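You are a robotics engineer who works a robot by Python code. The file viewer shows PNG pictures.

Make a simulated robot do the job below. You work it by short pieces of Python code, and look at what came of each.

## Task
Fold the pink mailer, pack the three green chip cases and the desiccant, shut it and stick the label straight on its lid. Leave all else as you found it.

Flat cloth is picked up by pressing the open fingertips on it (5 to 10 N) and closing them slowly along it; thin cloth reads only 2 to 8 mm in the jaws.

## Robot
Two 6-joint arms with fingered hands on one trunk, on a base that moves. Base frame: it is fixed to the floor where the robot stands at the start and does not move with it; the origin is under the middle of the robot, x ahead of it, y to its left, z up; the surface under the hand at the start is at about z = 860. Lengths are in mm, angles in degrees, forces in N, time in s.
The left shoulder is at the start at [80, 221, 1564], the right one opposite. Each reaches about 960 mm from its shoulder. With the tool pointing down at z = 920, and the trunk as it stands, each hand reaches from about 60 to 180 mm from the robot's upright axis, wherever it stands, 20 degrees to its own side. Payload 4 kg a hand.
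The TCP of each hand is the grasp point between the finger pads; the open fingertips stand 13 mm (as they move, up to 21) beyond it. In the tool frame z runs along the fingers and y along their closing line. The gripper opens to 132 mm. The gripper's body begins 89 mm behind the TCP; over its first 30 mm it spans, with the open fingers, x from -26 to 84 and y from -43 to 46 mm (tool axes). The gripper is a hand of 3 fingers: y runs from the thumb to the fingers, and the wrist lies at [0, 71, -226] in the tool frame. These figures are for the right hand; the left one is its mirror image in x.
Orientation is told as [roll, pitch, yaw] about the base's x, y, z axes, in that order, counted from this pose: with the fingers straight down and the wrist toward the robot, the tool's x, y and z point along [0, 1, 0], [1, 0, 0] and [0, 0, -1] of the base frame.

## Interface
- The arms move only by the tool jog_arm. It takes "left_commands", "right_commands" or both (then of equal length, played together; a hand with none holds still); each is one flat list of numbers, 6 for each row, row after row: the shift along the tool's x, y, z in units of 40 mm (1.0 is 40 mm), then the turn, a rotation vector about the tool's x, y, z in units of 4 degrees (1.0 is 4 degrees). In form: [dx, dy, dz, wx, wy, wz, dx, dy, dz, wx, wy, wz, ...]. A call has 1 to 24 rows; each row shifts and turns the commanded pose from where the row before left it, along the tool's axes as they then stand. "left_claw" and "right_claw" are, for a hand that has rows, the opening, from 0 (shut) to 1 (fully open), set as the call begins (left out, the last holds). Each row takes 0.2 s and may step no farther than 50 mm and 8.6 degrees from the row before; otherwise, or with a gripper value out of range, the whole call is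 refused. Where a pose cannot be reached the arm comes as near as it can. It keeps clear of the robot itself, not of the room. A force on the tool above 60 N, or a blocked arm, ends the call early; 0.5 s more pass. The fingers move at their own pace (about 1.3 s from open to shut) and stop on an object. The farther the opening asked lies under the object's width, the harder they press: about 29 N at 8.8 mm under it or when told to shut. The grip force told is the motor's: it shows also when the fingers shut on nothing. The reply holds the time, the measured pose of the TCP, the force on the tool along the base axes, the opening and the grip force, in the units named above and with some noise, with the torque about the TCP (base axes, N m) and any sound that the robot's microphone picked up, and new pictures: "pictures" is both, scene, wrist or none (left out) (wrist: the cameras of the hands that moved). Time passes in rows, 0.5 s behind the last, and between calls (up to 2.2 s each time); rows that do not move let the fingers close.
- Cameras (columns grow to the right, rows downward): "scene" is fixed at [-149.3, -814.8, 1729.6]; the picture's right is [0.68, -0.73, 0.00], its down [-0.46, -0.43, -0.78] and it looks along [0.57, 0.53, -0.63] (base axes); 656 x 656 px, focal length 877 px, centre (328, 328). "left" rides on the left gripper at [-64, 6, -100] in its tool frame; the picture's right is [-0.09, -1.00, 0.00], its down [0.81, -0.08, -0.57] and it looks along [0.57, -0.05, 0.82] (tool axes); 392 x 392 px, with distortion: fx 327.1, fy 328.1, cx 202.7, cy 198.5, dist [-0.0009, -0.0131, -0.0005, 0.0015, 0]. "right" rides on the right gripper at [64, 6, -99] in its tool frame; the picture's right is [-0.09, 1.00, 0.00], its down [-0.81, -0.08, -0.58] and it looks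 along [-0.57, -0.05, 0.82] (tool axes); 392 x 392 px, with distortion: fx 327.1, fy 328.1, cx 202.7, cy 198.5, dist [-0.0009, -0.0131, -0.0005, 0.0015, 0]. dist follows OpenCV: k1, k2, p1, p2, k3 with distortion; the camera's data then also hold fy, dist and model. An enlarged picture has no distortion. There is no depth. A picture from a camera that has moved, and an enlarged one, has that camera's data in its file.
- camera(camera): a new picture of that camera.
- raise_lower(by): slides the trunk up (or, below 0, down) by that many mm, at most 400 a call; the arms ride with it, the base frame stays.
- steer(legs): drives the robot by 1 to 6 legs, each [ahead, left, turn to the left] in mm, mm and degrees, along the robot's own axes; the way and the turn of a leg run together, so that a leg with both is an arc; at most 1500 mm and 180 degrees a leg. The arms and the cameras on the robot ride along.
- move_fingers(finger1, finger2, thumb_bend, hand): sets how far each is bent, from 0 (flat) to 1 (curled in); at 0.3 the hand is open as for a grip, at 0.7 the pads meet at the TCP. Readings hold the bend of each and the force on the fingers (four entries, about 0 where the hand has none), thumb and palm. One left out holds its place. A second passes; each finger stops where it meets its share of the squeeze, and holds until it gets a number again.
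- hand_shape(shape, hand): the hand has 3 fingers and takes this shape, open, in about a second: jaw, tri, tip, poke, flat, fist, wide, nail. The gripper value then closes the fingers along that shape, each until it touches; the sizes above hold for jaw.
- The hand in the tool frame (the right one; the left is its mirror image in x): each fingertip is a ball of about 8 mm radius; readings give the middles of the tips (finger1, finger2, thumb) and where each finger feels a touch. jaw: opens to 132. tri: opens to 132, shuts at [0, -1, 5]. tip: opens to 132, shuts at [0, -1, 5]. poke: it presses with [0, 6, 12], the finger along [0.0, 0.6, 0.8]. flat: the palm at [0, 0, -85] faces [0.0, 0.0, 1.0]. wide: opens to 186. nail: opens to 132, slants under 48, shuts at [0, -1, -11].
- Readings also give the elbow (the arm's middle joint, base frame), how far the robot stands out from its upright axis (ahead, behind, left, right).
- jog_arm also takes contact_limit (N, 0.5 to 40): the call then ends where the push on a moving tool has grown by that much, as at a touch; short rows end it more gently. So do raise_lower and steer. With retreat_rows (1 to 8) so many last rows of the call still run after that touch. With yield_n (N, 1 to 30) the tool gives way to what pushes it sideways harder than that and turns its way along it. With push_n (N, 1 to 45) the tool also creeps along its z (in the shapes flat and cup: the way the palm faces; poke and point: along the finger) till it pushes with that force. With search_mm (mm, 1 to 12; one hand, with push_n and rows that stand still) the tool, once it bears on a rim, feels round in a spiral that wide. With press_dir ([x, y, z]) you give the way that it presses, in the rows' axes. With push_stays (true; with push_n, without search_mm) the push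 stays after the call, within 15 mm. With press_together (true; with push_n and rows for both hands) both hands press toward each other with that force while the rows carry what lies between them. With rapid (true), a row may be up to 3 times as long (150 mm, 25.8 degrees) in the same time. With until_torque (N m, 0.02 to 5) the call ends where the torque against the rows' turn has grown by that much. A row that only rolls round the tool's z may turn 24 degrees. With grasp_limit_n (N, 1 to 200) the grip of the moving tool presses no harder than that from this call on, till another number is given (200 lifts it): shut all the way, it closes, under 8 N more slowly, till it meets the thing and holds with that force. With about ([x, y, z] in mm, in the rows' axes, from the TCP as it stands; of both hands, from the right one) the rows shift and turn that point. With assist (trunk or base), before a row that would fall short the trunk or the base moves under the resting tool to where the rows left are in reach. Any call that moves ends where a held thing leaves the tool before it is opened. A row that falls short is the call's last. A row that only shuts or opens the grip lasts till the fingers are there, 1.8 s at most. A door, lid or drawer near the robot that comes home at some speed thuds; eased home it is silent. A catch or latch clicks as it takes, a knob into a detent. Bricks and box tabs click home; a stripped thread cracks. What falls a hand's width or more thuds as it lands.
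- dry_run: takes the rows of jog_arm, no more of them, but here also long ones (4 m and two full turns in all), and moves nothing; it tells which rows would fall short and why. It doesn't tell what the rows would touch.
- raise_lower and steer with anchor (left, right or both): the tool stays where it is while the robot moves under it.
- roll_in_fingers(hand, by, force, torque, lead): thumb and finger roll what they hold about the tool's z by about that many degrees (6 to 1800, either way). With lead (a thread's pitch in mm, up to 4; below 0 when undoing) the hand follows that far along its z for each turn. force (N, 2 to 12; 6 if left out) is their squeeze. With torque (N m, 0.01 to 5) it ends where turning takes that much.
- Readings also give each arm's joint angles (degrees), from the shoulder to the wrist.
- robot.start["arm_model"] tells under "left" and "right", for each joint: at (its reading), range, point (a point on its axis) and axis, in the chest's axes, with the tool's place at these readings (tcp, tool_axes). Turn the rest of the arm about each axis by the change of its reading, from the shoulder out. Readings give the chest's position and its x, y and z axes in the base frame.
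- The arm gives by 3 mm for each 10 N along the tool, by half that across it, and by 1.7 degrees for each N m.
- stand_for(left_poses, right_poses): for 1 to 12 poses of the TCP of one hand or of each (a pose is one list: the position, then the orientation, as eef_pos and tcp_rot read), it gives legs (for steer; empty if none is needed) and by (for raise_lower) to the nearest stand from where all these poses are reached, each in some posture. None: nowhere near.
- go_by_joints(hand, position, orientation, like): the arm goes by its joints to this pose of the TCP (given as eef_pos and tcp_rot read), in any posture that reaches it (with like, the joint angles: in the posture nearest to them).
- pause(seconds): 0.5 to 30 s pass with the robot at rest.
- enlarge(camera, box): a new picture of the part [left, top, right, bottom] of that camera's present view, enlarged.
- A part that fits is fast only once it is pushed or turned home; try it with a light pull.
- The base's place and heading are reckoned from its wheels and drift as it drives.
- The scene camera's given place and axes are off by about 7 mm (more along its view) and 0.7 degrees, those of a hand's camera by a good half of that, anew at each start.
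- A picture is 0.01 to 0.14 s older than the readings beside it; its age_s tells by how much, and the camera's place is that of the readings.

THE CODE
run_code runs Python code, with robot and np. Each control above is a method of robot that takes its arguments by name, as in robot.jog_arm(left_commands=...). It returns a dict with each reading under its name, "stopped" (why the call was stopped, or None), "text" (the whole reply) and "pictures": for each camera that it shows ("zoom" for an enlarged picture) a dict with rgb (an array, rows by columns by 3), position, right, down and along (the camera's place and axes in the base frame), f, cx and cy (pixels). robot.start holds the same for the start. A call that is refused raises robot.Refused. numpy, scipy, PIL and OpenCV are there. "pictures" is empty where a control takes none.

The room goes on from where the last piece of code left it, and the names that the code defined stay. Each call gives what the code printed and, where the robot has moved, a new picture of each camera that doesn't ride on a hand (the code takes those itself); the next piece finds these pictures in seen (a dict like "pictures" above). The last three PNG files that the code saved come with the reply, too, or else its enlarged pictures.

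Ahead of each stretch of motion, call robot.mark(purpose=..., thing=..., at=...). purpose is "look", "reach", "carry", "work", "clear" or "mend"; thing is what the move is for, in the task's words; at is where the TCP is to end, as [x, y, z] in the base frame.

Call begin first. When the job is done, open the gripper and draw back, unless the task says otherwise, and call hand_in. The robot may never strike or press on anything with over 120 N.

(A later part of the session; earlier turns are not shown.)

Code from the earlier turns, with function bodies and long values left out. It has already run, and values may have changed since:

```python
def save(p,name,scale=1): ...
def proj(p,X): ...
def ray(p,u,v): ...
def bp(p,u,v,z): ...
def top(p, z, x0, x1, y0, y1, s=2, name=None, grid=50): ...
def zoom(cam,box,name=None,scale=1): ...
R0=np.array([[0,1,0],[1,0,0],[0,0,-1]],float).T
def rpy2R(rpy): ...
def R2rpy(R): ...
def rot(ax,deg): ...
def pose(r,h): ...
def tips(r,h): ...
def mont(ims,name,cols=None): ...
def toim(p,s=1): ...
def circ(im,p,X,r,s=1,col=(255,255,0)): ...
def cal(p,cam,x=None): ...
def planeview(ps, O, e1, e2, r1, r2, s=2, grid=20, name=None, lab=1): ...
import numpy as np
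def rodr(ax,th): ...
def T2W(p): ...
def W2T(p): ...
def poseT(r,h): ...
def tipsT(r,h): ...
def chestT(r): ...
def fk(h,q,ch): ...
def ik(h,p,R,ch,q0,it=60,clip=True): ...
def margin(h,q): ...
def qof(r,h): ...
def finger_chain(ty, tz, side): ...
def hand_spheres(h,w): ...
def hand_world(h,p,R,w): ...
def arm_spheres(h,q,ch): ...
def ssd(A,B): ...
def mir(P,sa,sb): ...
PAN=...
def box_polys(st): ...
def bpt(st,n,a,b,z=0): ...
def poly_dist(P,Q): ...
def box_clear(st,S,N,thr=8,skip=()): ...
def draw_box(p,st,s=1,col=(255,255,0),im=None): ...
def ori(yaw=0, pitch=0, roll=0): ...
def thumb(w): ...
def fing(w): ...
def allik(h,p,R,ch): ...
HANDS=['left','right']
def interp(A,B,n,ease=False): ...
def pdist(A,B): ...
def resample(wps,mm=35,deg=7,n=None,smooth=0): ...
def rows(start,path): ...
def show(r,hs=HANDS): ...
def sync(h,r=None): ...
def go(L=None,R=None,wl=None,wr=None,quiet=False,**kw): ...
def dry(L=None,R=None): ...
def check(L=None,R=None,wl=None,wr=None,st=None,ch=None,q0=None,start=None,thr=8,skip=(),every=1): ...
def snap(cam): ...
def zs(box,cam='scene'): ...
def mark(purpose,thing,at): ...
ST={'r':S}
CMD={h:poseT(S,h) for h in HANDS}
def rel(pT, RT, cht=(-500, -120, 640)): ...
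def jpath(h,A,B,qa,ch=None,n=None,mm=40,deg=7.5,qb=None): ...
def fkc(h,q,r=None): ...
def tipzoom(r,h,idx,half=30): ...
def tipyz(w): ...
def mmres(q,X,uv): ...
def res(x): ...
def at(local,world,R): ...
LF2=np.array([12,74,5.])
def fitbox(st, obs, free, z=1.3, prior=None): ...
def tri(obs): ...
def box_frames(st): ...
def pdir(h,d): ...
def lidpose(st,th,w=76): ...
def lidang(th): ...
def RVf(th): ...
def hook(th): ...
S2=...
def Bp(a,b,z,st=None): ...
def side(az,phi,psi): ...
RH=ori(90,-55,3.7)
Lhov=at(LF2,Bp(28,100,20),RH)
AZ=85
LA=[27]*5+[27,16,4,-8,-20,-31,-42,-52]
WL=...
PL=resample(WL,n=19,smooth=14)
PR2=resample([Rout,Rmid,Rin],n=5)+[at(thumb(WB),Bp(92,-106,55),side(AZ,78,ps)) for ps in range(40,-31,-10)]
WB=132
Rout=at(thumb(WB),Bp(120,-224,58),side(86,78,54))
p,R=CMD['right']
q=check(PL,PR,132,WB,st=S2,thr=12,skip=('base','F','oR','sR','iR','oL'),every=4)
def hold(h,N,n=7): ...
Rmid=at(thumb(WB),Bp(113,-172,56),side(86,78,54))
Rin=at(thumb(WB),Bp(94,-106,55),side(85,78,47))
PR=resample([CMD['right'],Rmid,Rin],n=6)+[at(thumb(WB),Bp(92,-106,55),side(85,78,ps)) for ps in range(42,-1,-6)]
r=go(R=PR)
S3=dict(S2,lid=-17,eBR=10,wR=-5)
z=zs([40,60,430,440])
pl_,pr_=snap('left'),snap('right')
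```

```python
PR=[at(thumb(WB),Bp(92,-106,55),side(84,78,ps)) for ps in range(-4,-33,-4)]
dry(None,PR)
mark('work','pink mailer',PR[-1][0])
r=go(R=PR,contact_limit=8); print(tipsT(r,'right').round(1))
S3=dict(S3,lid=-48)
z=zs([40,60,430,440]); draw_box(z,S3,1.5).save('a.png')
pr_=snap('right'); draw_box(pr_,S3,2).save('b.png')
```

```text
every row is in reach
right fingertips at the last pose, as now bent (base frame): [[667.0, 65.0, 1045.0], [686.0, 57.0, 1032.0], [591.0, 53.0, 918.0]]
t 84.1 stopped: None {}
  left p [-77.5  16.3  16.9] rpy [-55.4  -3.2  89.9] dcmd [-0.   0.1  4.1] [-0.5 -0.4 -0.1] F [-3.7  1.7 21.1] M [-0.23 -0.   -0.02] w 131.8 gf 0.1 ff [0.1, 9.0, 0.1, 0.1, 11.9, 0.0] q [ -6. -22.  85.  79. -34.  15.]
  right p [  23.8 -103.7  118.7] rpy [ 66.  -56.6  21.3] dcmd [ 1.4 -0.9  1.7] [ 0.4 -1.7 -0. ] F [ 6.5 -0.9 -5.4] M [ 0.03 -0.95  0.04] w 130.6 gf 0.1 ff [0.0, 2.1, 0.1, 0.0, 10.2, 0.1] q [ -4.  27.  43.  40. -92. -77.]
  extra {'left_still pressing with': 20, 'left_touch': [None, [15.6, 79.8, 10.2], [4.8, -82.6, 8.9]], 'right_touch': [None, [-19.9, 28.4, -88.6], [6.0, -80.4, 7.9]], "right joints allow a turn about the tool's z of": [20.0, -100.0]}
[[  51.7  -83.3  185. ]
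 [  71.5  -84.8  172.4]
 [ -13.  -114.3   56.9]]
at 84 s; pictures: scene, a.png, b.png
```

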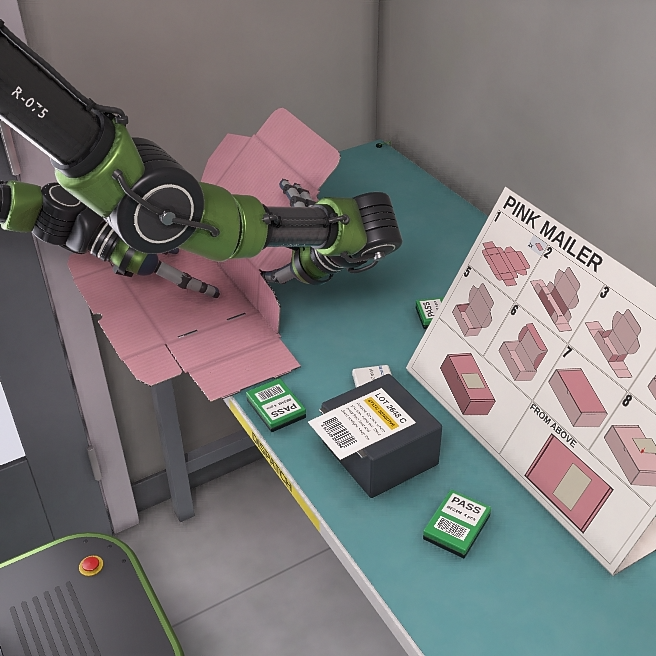

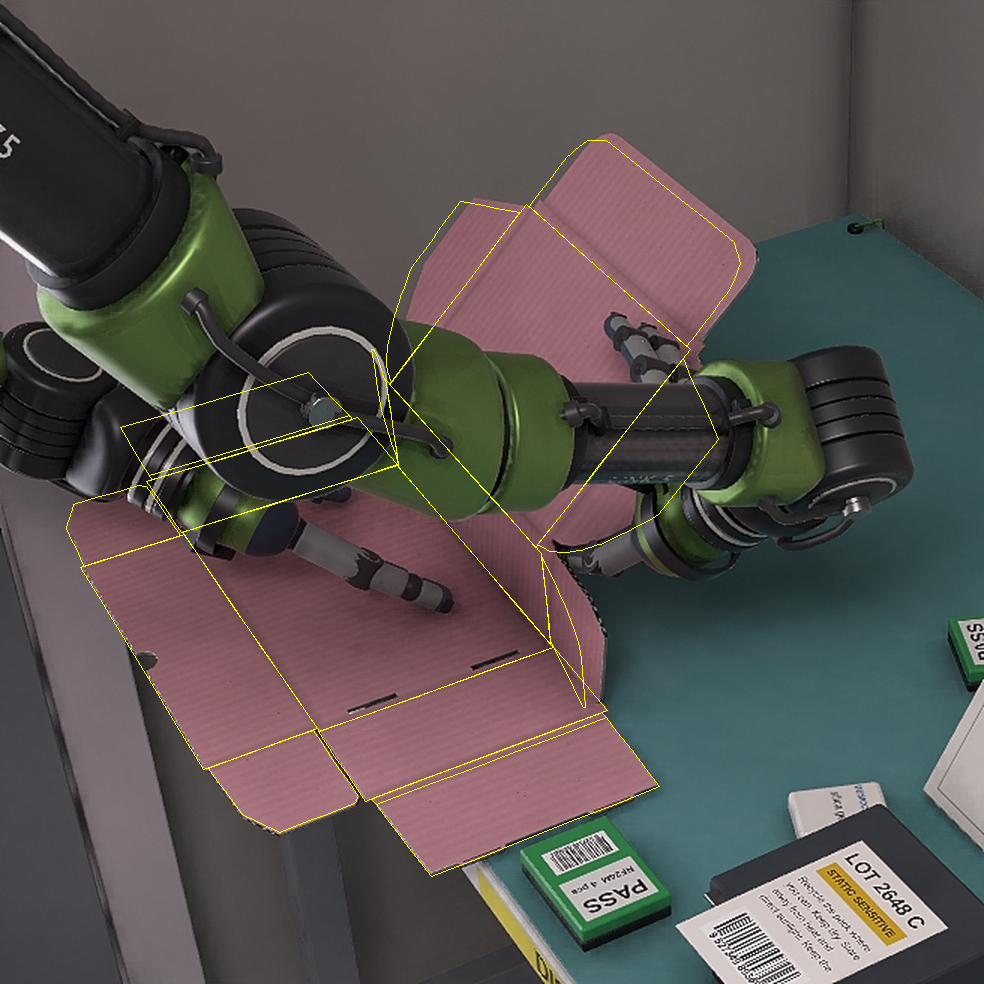

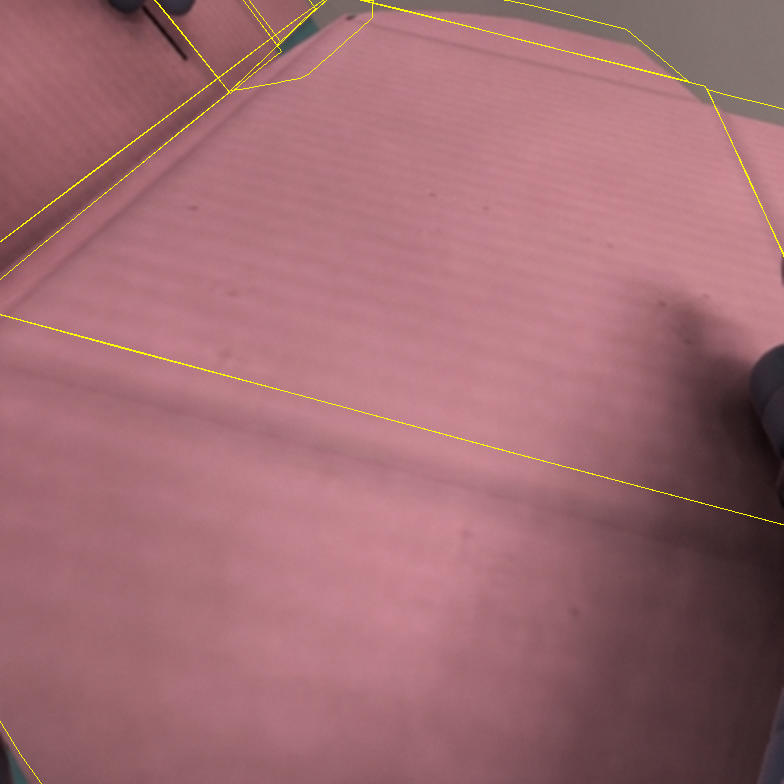

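```python
PR=[at(thumb(WB),Bp(92+np.interp(ps,[-10,34],[0,4]),-106-np.interp(ps,[0,34],[0,6]),np.interp(ps,[0,34],[55,48])),side(85,78,ps)) for ps in np.linspace(-32,34,10)[1:]]
mark('work','pink mailer',PR[-1][0])
r=go(R=PR); print(tipsT(r,'right').round(1))
S3=dict(S3,lid=0,B=88)
z=zs([40,60,430,440]); draw_box(z,S3,1.5).save('a.png')
pr_=snap('right'); draw_box(pr_,S3,2).save('b.png')
```

```text
t 87.5 stopped: None {}
  left p [-77.5  15.7  16.9] rpy [-55.7  -3.4  90. ] dcmd [-0.1 -0.4  4.1] [-0.3 -0.7  0. ] F [-2.4  1.3 20.5] M [-0.2  -0.03 -0.02] w 131.4 gf 0.1 ff [0.0, 9.4, 0.0, 0.1, 11.8, 0.0] q [ -6. -22.  85.  79. -33.  14.]
  right p [ -54.7 -107.5  111.6] rpy [-77.7 -55.4 159.2] dcmd [-0.4  1.3  1.8] [0.2 0.1 0.3] F [-0.1  1.   1.5] M [-0.06 -0.02  0.01] w 131.9 gf 0.1 ff [0.1, 0.0, 0.1, 0.0, 0.7, 0.0] q [  -5.   -6.   82.   51.  -48. -119.]
  extra {'left_still pressing with': 20, 'left_touch': [None, [15.1, 80.0, 10.9], [4.7, -82.8, 10.0]], 'right_touch': [None, None, [10.4, -53.5, -52.5]], "right joints allow a turn about the tool's z of": [150.0, -30.0]}
[[-102.5  -87.1  165.3]
 [ -82.5  -88.3  177.8]
 [ -14.8 -118.7   49.2]]
at 87 s; pictures: scene, a.png, b.png
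```

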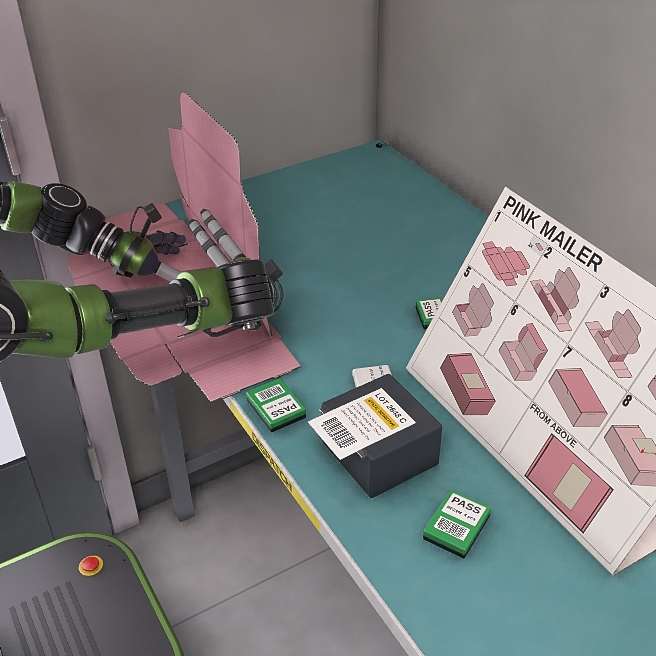

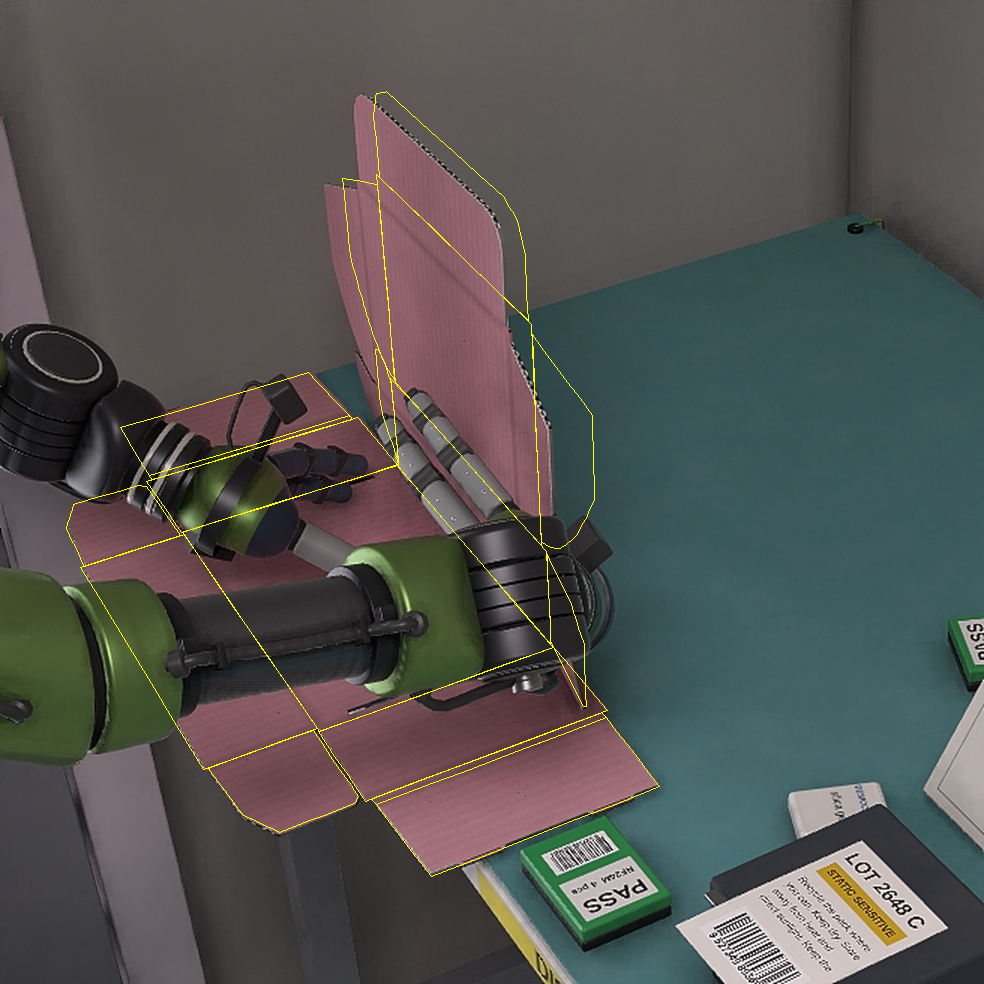

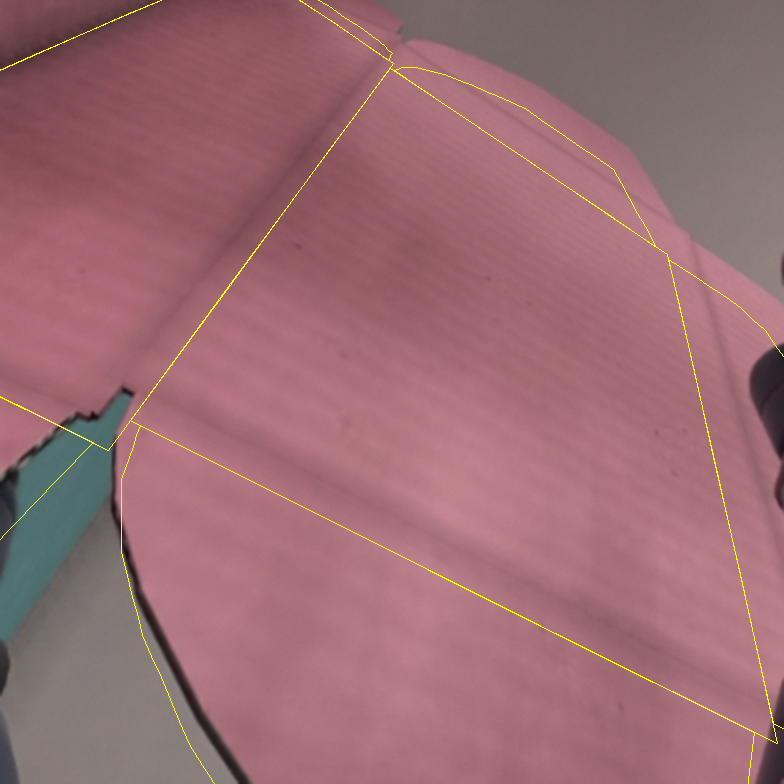

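```python
S3=fitbox(dict(S3,B=96,lid=-6),[(z,1.5,'wL',(278.5,177),(325,184)),(z,1.5,'lid',(307.5,113),(359,183)),(pr_,2,'B',(152.6,-113),(133,394)),(pr_,2,'B',(152.6,113),(402,38)),(z,1.5,'wR',(278.5,-177),(551,427))],['B','lid','wR'])
S4=dict(S3,B=90)
def earpt(st,name,ang,rad=50,h=24,off=-10):
    sa=1 if name[1]=='B' else -1; sb=1 if name[2]=='L' else -1
    return bpt(dict(st,**{name:ang}),name,sa*(80+h),sb*(120.5+rad),off)
def earR(ang): return side(np.interp(ang,[0,60,100,142],[100,90,75,58]),np.interp(ang,[0,100,142],[68,62,55]),np.interp(ang,[0,142],[30,22]))
AN=[-8,10,28,46,64,82,98,114,128,142]
sync('right')
PR=resample([CMD['right'],at(thumb(WB),Bp(103,-150,36),side(93,73,32)),at(thumb(WB),earpt(S4,'eBR',-8),earR(-8))],n=4)+[at(thumb(WB),earpt(S4,'eBR',a),earR(a)) for a in AN[1:]]
check(None,PR,132,WB,st=[dict(S4,eBR=a) for a in [0,-5,-8]+AN],thr=10,skip=('F','oL')); dry(None,PR)
print([np.round(pdist(a,b),1).tolist() for a,b in zip([CMD['right']]+PR[:-1],PR)])
```

```text
{'B': 97.0, 'lid': -8.9, 'wR': 7.0} res [ 0.1 -0.6 -0.3 -2.2  1.3 -3.7  0.   0.5  0.1  0.5]
 0 | l [-77  16  13] q[ -7 -21  84  78 -33  15] tab-3 l{base: (f2tip, -6.2)} | r [ -51 -123  105] q[  -3   -4   81   46  -51 -119] r{eBR: (th, -7.0)} 
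 1 l{base: (f2tip, -6.2)} | r [ -47 -139   98] q[  -1   -3   81   41  -55 -119] r{eBR: (th, -6.0)} 
 2 l{base: (f2tip, -6.2)} | r [ -49 -146   91] q[  -1   -3   82   36  -57 -118] r{eBR: (th, -9.7)} 
 3 l{base: (f2tip, -6.2)} | r [ -52 -153   85] q[  -2   -2   83   32  -60 -117] r{eBR: (th, -8.8)} 
 4 l{base: (f2tip, -6.2)} | r [ -67 -155   85] q[  -1   -5   86   31  -59 -116] r{eBR: (th, -1.8)} 
 5 l{base: (f2tip, -6.2)} | r [ -80 -151   86] q[  -2   -8   89   30  -58 -111] r{eBR: (thtip, 0.3)} 
 6 l{base: (f2tip, -6.2)} | r [ -92 -143   87] q[  -5  -11   92   28  -56 -105] r{eBR: (thtip, 0.3)} 
 7 l{base: (f2tip, -6.2)} | r [-101 -130   88] q[ -8 -14  94  26 -53 -97] r{eBR: (thtip, 0.3)} 
 8 l{base: (f2tip, -6.2)} | r [-103 -115   89] q[-13 -16  95  22 -49 -84] r{eBR: (thtip, 0.3)} 
 9 l{base: (f2tip, -6.2)} | r [-102 -101   90] q[-18 -17  95  17 -46 -71] r{eBR: (thtip, 0.3)} 
10 l{base: (f2tip, -6.2)} | r [-95 -85  91] q[-25 -16  96   7 -45 -53] dq18 r{eBR: (thtip, 0.3)} 
11 l{base: (f2tip, -6.2)} | r [-85 -72  92] q[-30 -15  95   0 -46 -37] dq15 r{eBR: (thtip, 0.3)} | L-R 24 cam/f1tip
12 l{base: (f2tip, -6.2), eBR: (th, 1.4)} | r [-73 -62  92] q[-33 -13  94  -6 -50 -25] r{eBR: (thtip, 0.3)} | L-R 25 th/thtip
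every row is in reach
right fingertips at the last pose, as now bent (base frame): [[558.0, 164.0, 1012.0], [572.0, 146.0, 1019.0], [547.0, 84.0, 886.0]]
[[17.5, 4.6], [17.5, 4.6], [10.5, 4.6], [10.0, 4.6], [14.6, 1.8], [14.0, 3.3], [14.6, 3.3], [15.0, 4.1], [15.4, 6.9], [14.6, 6.2], [17.2, 7.0], [16.0, 6.3], [16.6, 6.3]]
at 87 s; pictures: scene
```

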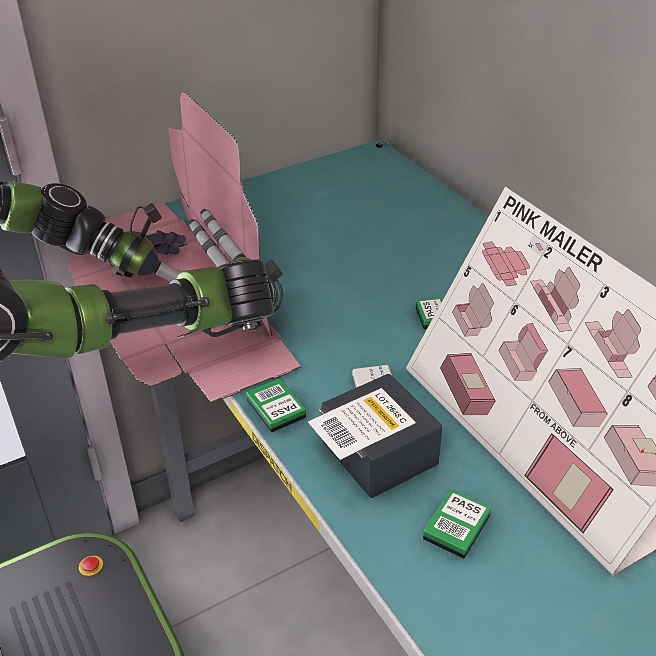

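```python
mark('work','pink mailer',PR[-1][0])
r=go(R=PR[:11]); print(tipsT(r,'right').round(1))
S5=dict(S4,eBR=114)
z=zs([130,170,350,390]); pl_,pr_=snap('left'),snap('right'); mont([draw_box(z,S5,1.19),draw_box(pr_,S5,2)],'a.png')
```

```text
t 90.2 stopped: None {}
  left p [-77.7  16.   17.1] rpy [-55.7  -3.4  90.1] dcmd [-0.3 -0.2  4.3] [-0.3 -0.7  0.1] F [-2.2  1.9 20.8] M [-0.16 -0.03  0.01] w 132.1 gf 0.1 ff [0.0, 9.0, 0.0, 0.2, 11.4, 0.0] q [ -6. -22.  85.  79. -33.  14.]
  right p [-98.5 -86.2  91.6] rpy [-47.9 -59.2 110.9] dcmd [-3.5 -1.   0.4] [-0.3 -0.3 -0.3] F [ 0.5 -1.1  0.5] M [-0.09 -0.02 -0.03] w 131.9 gf 0.1 ff [0.0, 0.1, 0.0, 0.1, 0.8, 0.1] q [-25. -18.  97.   6. -45. -51.]
  extra {'left_still pressing with': 20, 'left_touch': [None, [16.6, 78.8, 10.9], [5.4, -82.7, 10.3]], 'right_touch': [None, None, [0.4, -72.4, 11.8]], "right joints allow a turn about the tool's z of": [240.0, -40.0]}
[[-119.5  -43.2  149. ]
 [ -98.9  -51.   157. ]
 [ -83.2 -118.8   25.1]]
at 90 s; pictures: scene, a.png
```

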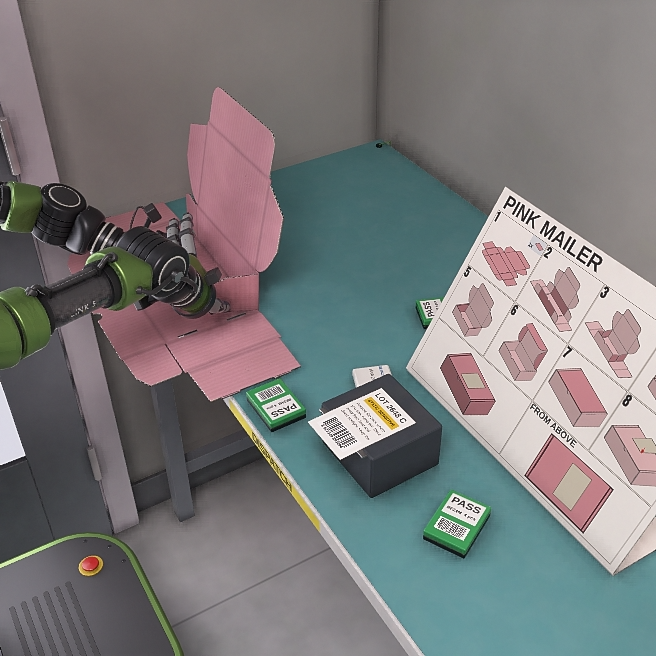

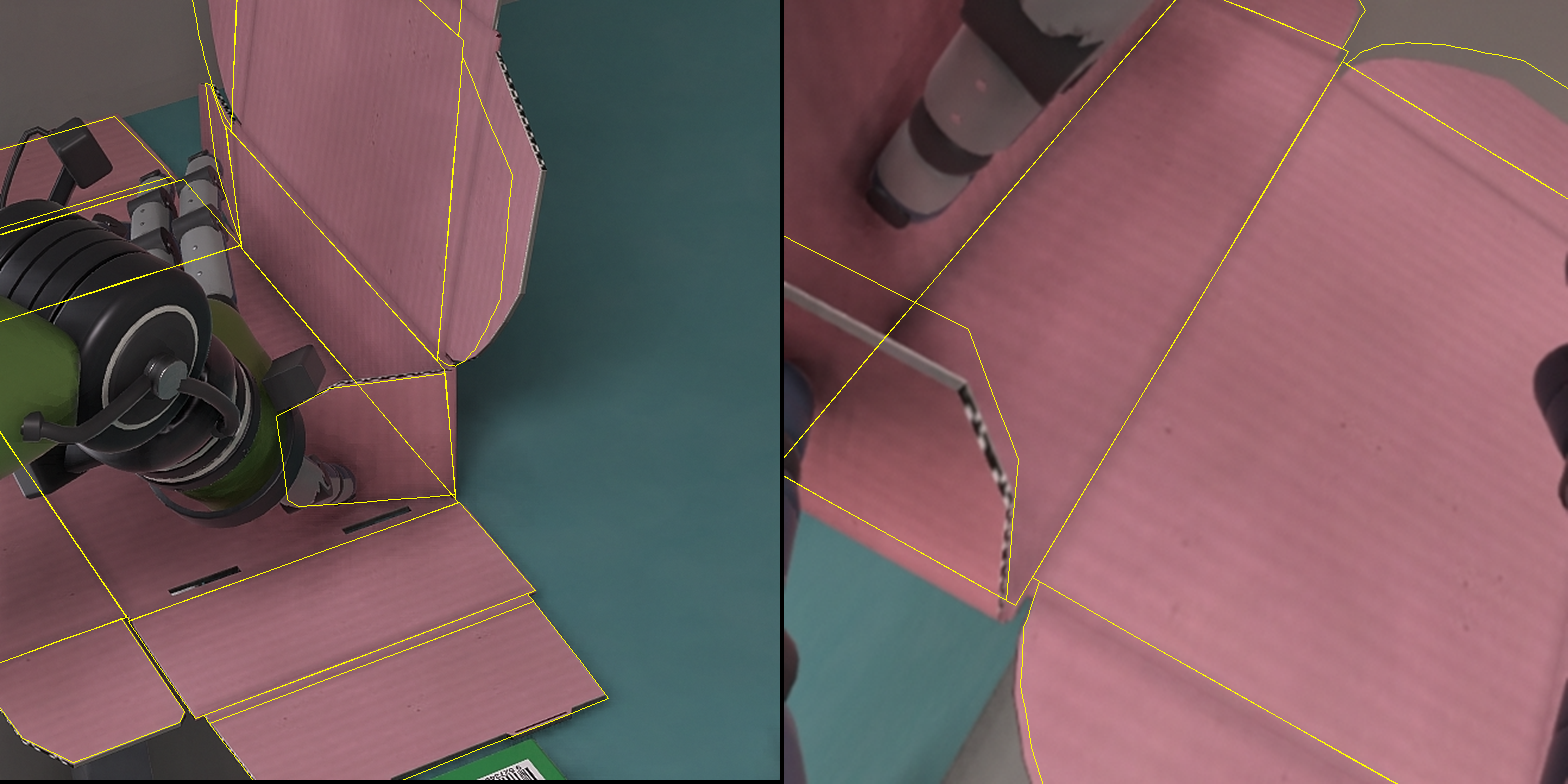

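```python
PR=[at(thumb(WB),earpt(S4,'eBR',a),earR(a)) for a in (126,137,147,147)]
r=go(R=PR)
pr_=snap('right'); im1=draw_box(pr_,dict(S4,eBR=140,B=85),2)
PR=[at(thumb(WB),earpt(S4,'eBR',a,rad=50+k*2,h=24+k*2),earR(max(a,110))) for k,a in enumerate((132,116,100,84,70,60))]
mark('clear','pink mailer',PR[-1][0])
r=go(R=PR); print(tipsT(r,'right').round(1))
S5=dict(S4,eBR=82,B=85)
z=zs([130,170,350,390]); pr_=snap('right'); mont([im1,draw_box(pr_,S5,2),draw_box(z,S5,1.19)],'a.png',2)
```

```text
t 91.3 stopped: None {}
  left p [-77.5  16.1  17. ] rpy [-55.6  -3.4  90.1] dcmd [-0.1 -0.   4.2] [-0.3 -0.6  0.1] F [-2.   2.  20.1] M [-0.15 -0.02  0.02] w 131.1 gf 0.0 ff [0.1, 9.2, 0.0, 0.1, 10.9, 0.0] q [ -6. -22.  85.  79. -33.  14.]
  right p [-72.5 -62.2  93. ] rpy [-41.3 -60.7  92.8] dcmd [-2.9 -3.7  0.9] [-0.1 -0.3 -0.6] F [ 0.2 -0.8  0. ] M [-0.09  0.01 -0.04] w 131.6 gf 0.1 ff [0.0, 0.0, 0.0, 0.0, 0.7, 0.0] q [-34. -13.  95.  -7. -50. -23.]
  extra {'left_still pressing with': 20, 'left_touch': [None, [16.0, 78.6, 11.2], [4.9, -82.5, 8.7]], 'right_touch': [None, None, [-1.3, -72.5, 12.1]], "right joints allow a turn about the tool's z of": [210.0, -120.0]}
t 93.0 stopped: None {}
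  left p [-77.5  15.9  17. ] rpy [-55.6  -3.4  90. ] dcmd [-0.  -0.3  4.2] [-0.3 -0.6  0. ] F [-2.7  0.5 19.9] M [-0.15 -0.03  0.04] w 131.1 gf 0.0 ff [0.0, 9.4, 0.0, 0.0, 10.7, 0.0] q [ -6. -22.  85.  79. -33.  14.]
  right p [ -96.2 -137.4  102. ] rpy [-48.8 -59.6 113.5] dcmd [-2.2 -1.9  1. ] [ 0.3 -0.1 -0.2] F [0.4 0.2 0.2] M [ 0.01  0.01 -0.01] w 131.9 gf 0.0 ff [0.0, 0.0, 0.1, 0.0, 0.0, 0.0] q [-13. -20. 100.  17. -48. -70.]
  extra {'left_still pressing with': 20, 'left_touch': [None, [15.8, 79.6, 11.1], [5.1, -83.3, 10.1]], "right joints allow a turn about the tool's z of": [290.0, -50.0]}
[[-118.9  -95.6  159.7]
 [ -98.  -102.9  167.8]
 [ -78.8 -169.8   35.3]]
at 93 s; pictures: scene, a.png
```

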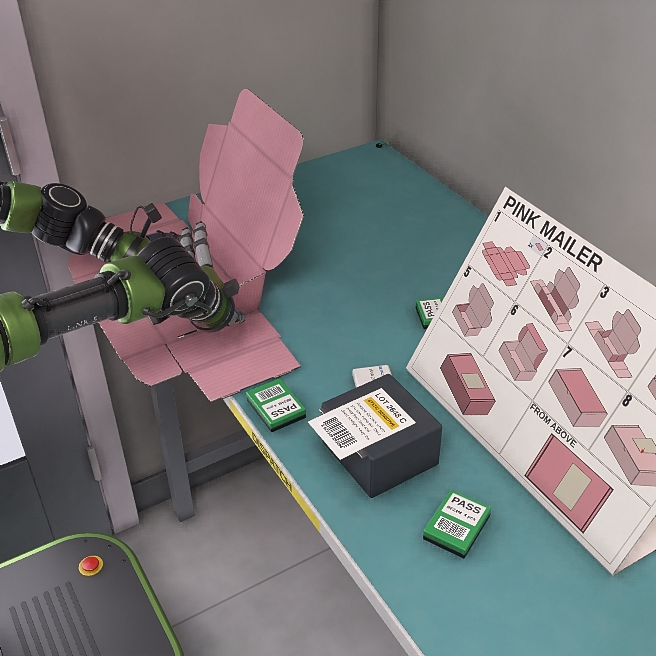

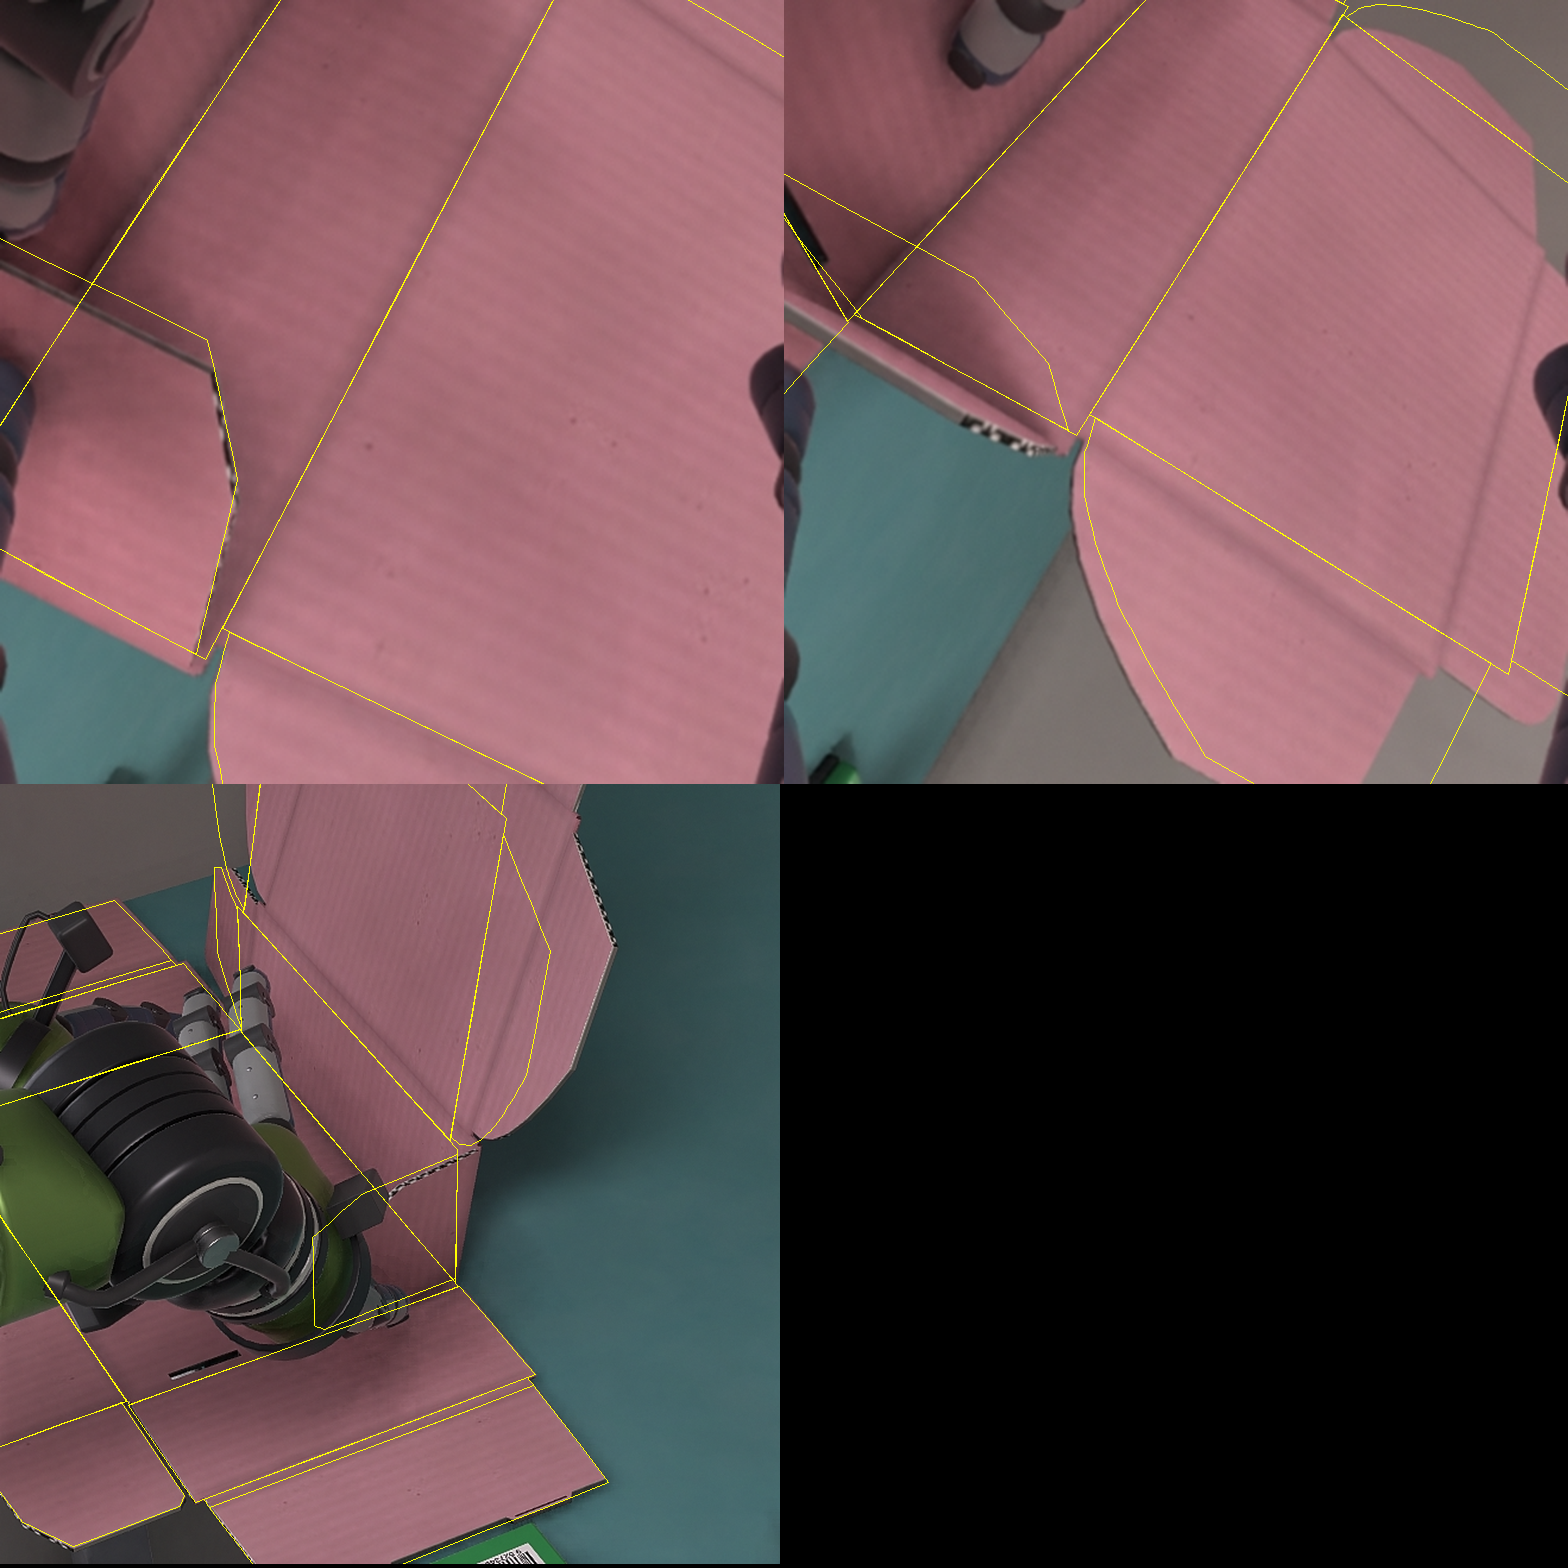

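```python
S5=fitbox(S5,[(z,1.19,'B',(152.6,-120.5),(480,1147-784)),(z,1.19,'lid',(307.5,-113),(579,817-784)),(z,1.19,'wR',(278.5,-177),(614,945-784)),(z,1.19,'B',(152.6,113),(264,903-784)),
 (pr_,2,'lid',(307.5,-113),(1435-784,679)),(pr_,2,'lid',(307.5,113),(1543-784,248)),(pr_,2,'eBR',(134,-196),(963-784,420)),(z,1.19,'eBL',(134,196),(219,868-784))],['B','lid','wR','eBR','eBL'])
mont([draw_box(pr_,S5,2),draw_box(z,S5,1.19)],'a.png',2)
```

```text
{'B': 76.0, 'lid': -9.3, 'wR': 7.2, 'eBR': 66.1, 'eBL': -10.9} res [-0.9 -0.8 -0.3  0.1 -0.   0.1 -0.7  3.5 -0.9 -3.8  1.4  1.   1.3  0.6 -0.   1.2]
at 93 s; pictures: a.png
```

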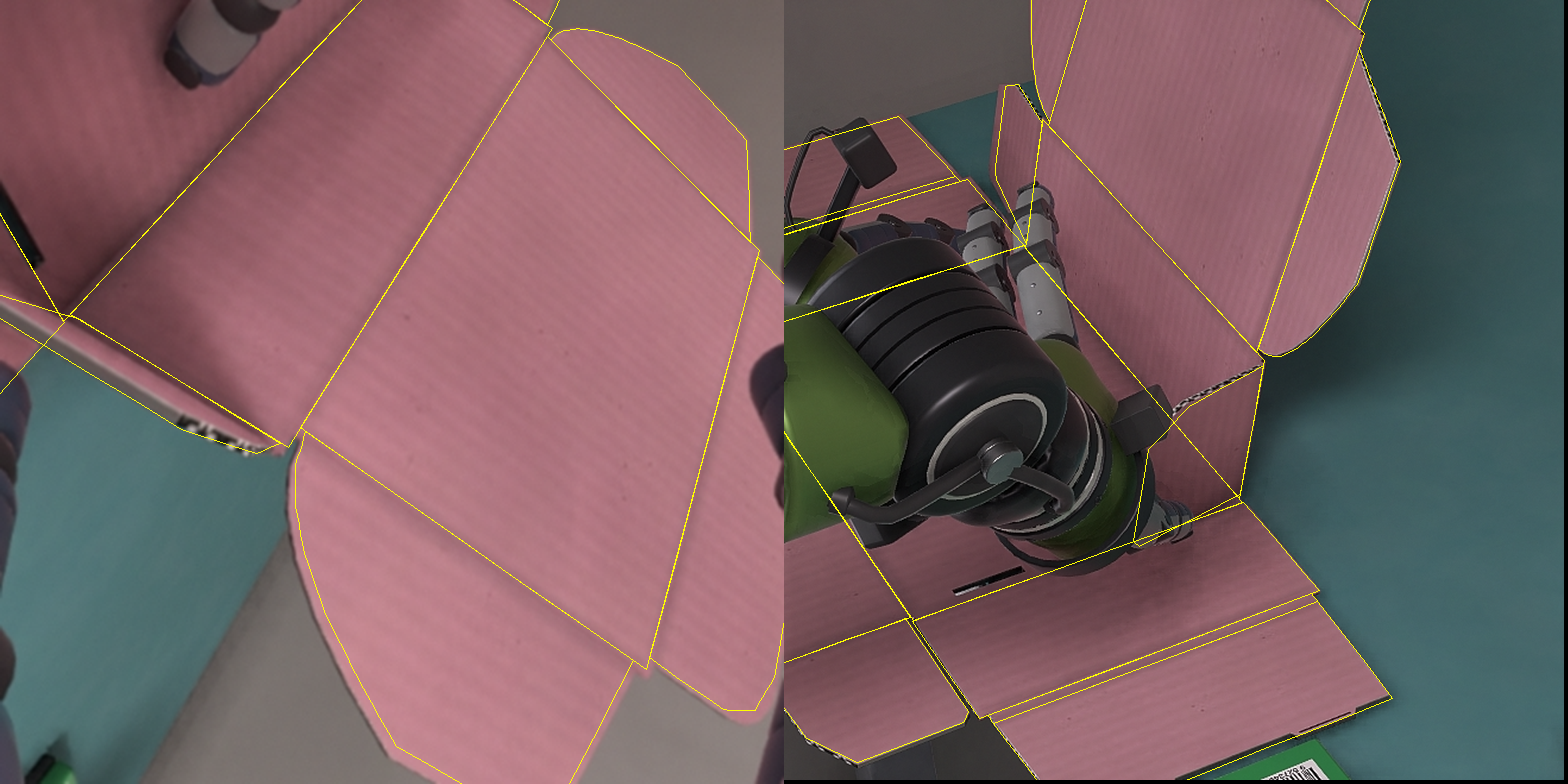

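```python
src=r'''
def touch_pose(h,w,R,st,panel,ab,local,gap=0,start=-6):
    Fr=box_frames(st)[panel]; nrm=Fr[0][:,2]; base=Fr[0]@np.array([ab[0],ab[1],0.])+Fr[1]
    S_,N=hand_spheres(h,w); Q=(S_[:,:3]-np.asarray(local))@R.T
    for off in np.arange(-70,start+0.01,0.5):
        L=(Q+base+nrm*off-Fr[1])@Fr[0]
        if (poly_dist(PAN[panel][3],L)-S_[:,3]-1.4).min()<gap: break
    return at(local,base+nrm*(off-0.5),R)
def out(h,pitch,roll,dyaw=0):
    # closing line along b, thumb inboard, fingers outboard; roll>0 leans the hand outboard
    s=1 if h=='right' else -1
    return ori(s*(-90+dyaw),pitch,s*roll)
'''
open('lib5.py','w').write(src); exec(src)
BS=dict(S5,eBR=68)
sync('right')
WH=70; RH2=ori(90,-12,0.9); LF3=np.array([12,8+WH/2,5.])
Lhov=at(LF3,Bp(14,102,17),RH2)
p,R=CMD['left']
WF=48
def fwall(th):
    R=out('right',np.interp(th,[0,60,142],[-45,-40,-18]),np.interp(th,[0,70],[15,2]))
    return touch_pose('right',WF,R,dict(BS,F=th),'F',(-80-np.interp(th,[0,60],[57,54]),-40),thumb(WF))
TH=[0,10,20,30,40,50,60,70,80,90,100,110,120,130,140]
FW=[fwall(t) for t in TH]
F0=(FW[0][0]+[-4,0,-9],FW[0][1]); Fm=(F0[0]+[-32,0,22],F0[1])
pr,Rr_=CMD['right']
WR=[(pr,Rr_),(pr+[-25,-25,25],side(55,52,15)),(np.array([-200,-150,120.]),side(0,42,0)),(np.array([-275,-105,70.]),rot('y',-42)@rot('z',-55)@rot('x',0)@R0),Fm,F0]
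PR=resample(WR,mm=30,deg=8,smooth=10); n=len(PR); print(n)
PL=[(p+[0,0,8],R),(p+[0,0,20],R)]+resample([(p+[0,0,20],R),Lhov],n=10)
PL=[(p,R)]*4+PL
q=check(PL,PR,WH,[132,112,92,72,52,48],st=BS,thr=8,skip=('base',),every=2); dry(PL,PR)
q=check([at(LF3,Bp(14,102,12),RH2)],FW,WH,WF,st=[dict(BS,F=t) for t in TH],thr=8,skip=('base',),q0=q); dry([Lhov],PR[::3]+FW)
```

```text
25
 0 | l [-77  16  13] q[ -6 -21  84  78 -34  15] tab-5 | r [-105 -146  111] q[-15 -21 105  11 -53 -58] 
 2 | l [-77  16  13] q[ -6 -21  84  78 -34  15] tab-5 | r [-123 -162  126] q[-20 -25 113   2 -65 -35] 
 4 | l [-77  16  21] q[ -6 -21  86  76 -34  18] tab3 | r [-144 -159  125] q[-31 -26 116  -4 -72  -9] 
 6 | l [-78  20  32] q[ -5 -22  91  65 -38  31] | r [-164 -156  123] q[-41 -26 117  -6 -81  15] 
 8 | l [-79  27  30] q[ -2 -20  94  54 -47  46] | r [-184 -152  121] q[-48 -23 117  -4 -90  36] 
10 | l [-81  34  28] q[  0 -18  95  48 -56  57] | r [-205 -147  117] q[-52 -21 117   0 -93  54] 
12 | l [-82  41  26] q[  2 -14  95  44 -65  65] tab10 | r [-226 -135  103] q[-56 -24 116   4 -80  69] 
14 | l [-83  48  25] q[  3 -10  93  42 -74  72] tab9 | r [-247 -122   89] q[-61 -27 114   5 -66  86] 
16 | l [-84  51  24] q[  4  -8  91  41 -78  75] tab9 | r [-268 -109   75] q[-69 -28 111  -1 -51 108] 
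18 | l [-84  51  24] q[  4  -8  91  41 -78  75] tab9 | r [-277  -99   49] q[-74 -29 105 -11 -34 130] 
20 | l [-84  51  24] q[  4  -8  91  41 -78  75] tab9 | r [-281  -91   17] q[-78 -28  95 -43 -20 172] ERR10 dq26 r{F: (f2tip, 7.8)} 
21 | l [-84  51  24] q[  4  -8  91  41 -78  75] tab9 | r [-282  -87    1] q[-88 -25  89 -73 -26 172] ERR226 dq30 r{F: (f1tip, -5.3), eFR: (f1, 2.1)} 
22 | l [-84  51  24] q[  4  -8  91  41 -78  75] tab9 | r [-284  -82  -15] q[-101  -19   79  -87  -39  172] ERR366 r{F: (f1, 7.9)} 
23 | l [-84  51  24] q[  4  -8  91  41 -78  75] tab9 | r [-277  -79  -32] q[-107  -12   64  -95  -48  172] ERR457 
24 | l [-84  51  24] q[  4  -8  91  41 -78  75] tab9 | r [-253  -79  -49] q[-106   -6   50 -104  -48  172] ERR519 
right hand would fall short: row 21, 22, 23, 24 (row 21: joint 6 at its end (1 is at the shoulder); short by 18.0 mm and 8.0 degrees; another posture of the arm reaches the last pose; with assist the robot looks for a place from which the rows are in reach)
left fingertips at the last pose, as now bent (base frame): [[606.0, 298.0, 878.0], [584.0, 305.0, 874.0], [553.0, 159.0, 875.0]]
right fingertips at the last pose, as now bent (base frame): [[368.0, 78.0, 796.0], [353.0, 87.0, 780.0], [400.0, 222.0, 827.0]]
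 0 | l [-84  51  19] q[  4  -8  90  41 -77  75] tab4 | r [-249  -79  -40] q[-102  -10   58 -102  -44  172] ERR489 r{F: (th, 0.4)} 
 1 | l [-84  51  19] q[  4  -8  90  41 -77  75] tab4 | r [-253  -79  -21] q[-96 -16  74 -94 -37 172] ERR411 dq15 r{F: (th, 0.2), eFR: (f1, 5.7)} 
 2 | l [-84  51  19] q[  4  -8  90  41 -77  75] tab4 | r [-253  -80   -5] q[-89 -20  83 -86 -31 172] ERR341 r{F: (th, 0.2), eFR: (f1, 2.4)} 
 3 | l [-84  51  19] q[  4  -8  90  41 -77  75] tab4 | r [-250  -80   10] q[-82 -23  89 -76 -24 172] ERR261 r{F: (f1, 0.0), eFR: (f1, -0.2)} 
 4 | l [-84  51  19] q[  4  -8  90  41 -77  75] tab4 | r [-246  -80   21] q[-75 -24  93 -63 -20 172] ERR168 r{F: (f1, 0.1), eFR: (f1, 0.0)} 
 5 | l [-84  51  19] q[  4  -8  90  41 -77  75] tab4 | r [-241  -80   31] q[-70 -25  96 -47 -18 172] ERR68 dq16 r{F: (f1, 0.2), eFR: (f1, 0.5)} 
 6 | l [-84  51  19] q[  4  -8  90  41 -77  75] tab4 | r [-236  -80   39] q[-68 -25  98 -35 -20 171] r{F: (f1tip, 0.1), eFR: (f1, 3.3)} 
 7 | l [-84  51  19] q[  4  -8  90  41 -77  75] tab4 | r [-230  -80   47] q[-65 -24 100 -20 -24 156] dq16 r{F: (f1tip, 0.4), eFR: (f1, 5.2)} 
 8 | l [-84  51  19] q[  4  -8  90  41 -77  75] tab4 | r [-222  -80   53] q[-61 -24 102  -7 -26 143] r{F: (f1tip, 0.5), eFR: (f1, 6.5)} 
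 9 | l [-84  51  19] q[  4  -8  90  41 -77  75] tab4 | r [-212  -80   58] q[-57 -23 103   4 -30 133] r{F: (f1tip, 0.2), eFR: (f1, 7.1)} 
10 | l [-84  51  19] q[  4  -8  90  41 -77  75] tab4 | r [-202  -80   60] q[-53 -21 104  11 -34 126] r{F: (f1tip, 0.1), eFR: (f1, 7.5)} 
11 | l [-84  51  19] q[  4  -8  90  41 -77  75] tab4 | r [-191  -80   61] q[-49 -20 104  17 -38 120] r{F: (f1tip, 0.2), eFR: (f1, 7.8)} 
12 | l [-84  51  19] q[  4  -8  90  41 -77  75] tab4 | r [-181  -80   60] q[-46 -18 103  22 -42 116] r{F: (f1tip, 0.4)} 
13 | l [-84  51  19] q[  4  -8  90  41 -77  75] tab4 | r [-170  -80   57] q[-43 -16 101  26 -45 113] r{F: (f1tip, 0.4)} 
14 | l [-84  51  19] q[  4  -8  90  41 -77  75] tab4 | r [-160  -80   52] q[-40 -13  99  29 -49 111] r{F: (f1tip, 0.5)} 
right hand would fall short: row 8, 9, 10, 11, 12, 13, 14, 15 (row 8: joint 6 at its end (1 is at the shoulder); short by 17.0 mm and 8.0 degrees; another posture of the arm reaches the last pose; with assist the robot looks for a place from which the rows are in reach)
left fingertips at the last pose, as now bent (base frame): [[607.0, 299.0, 878.0], [584.0, 305.0, 874.0], [554.0, 159.0, 875.0]]
right fingertips at the last pose, as now bent (base frame): [[457.0, 50.0, 908.0], [436.0, 57.0, 900.0], [488.0, 198.0, 910.0]]
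at 93 s; pictures: scene
```

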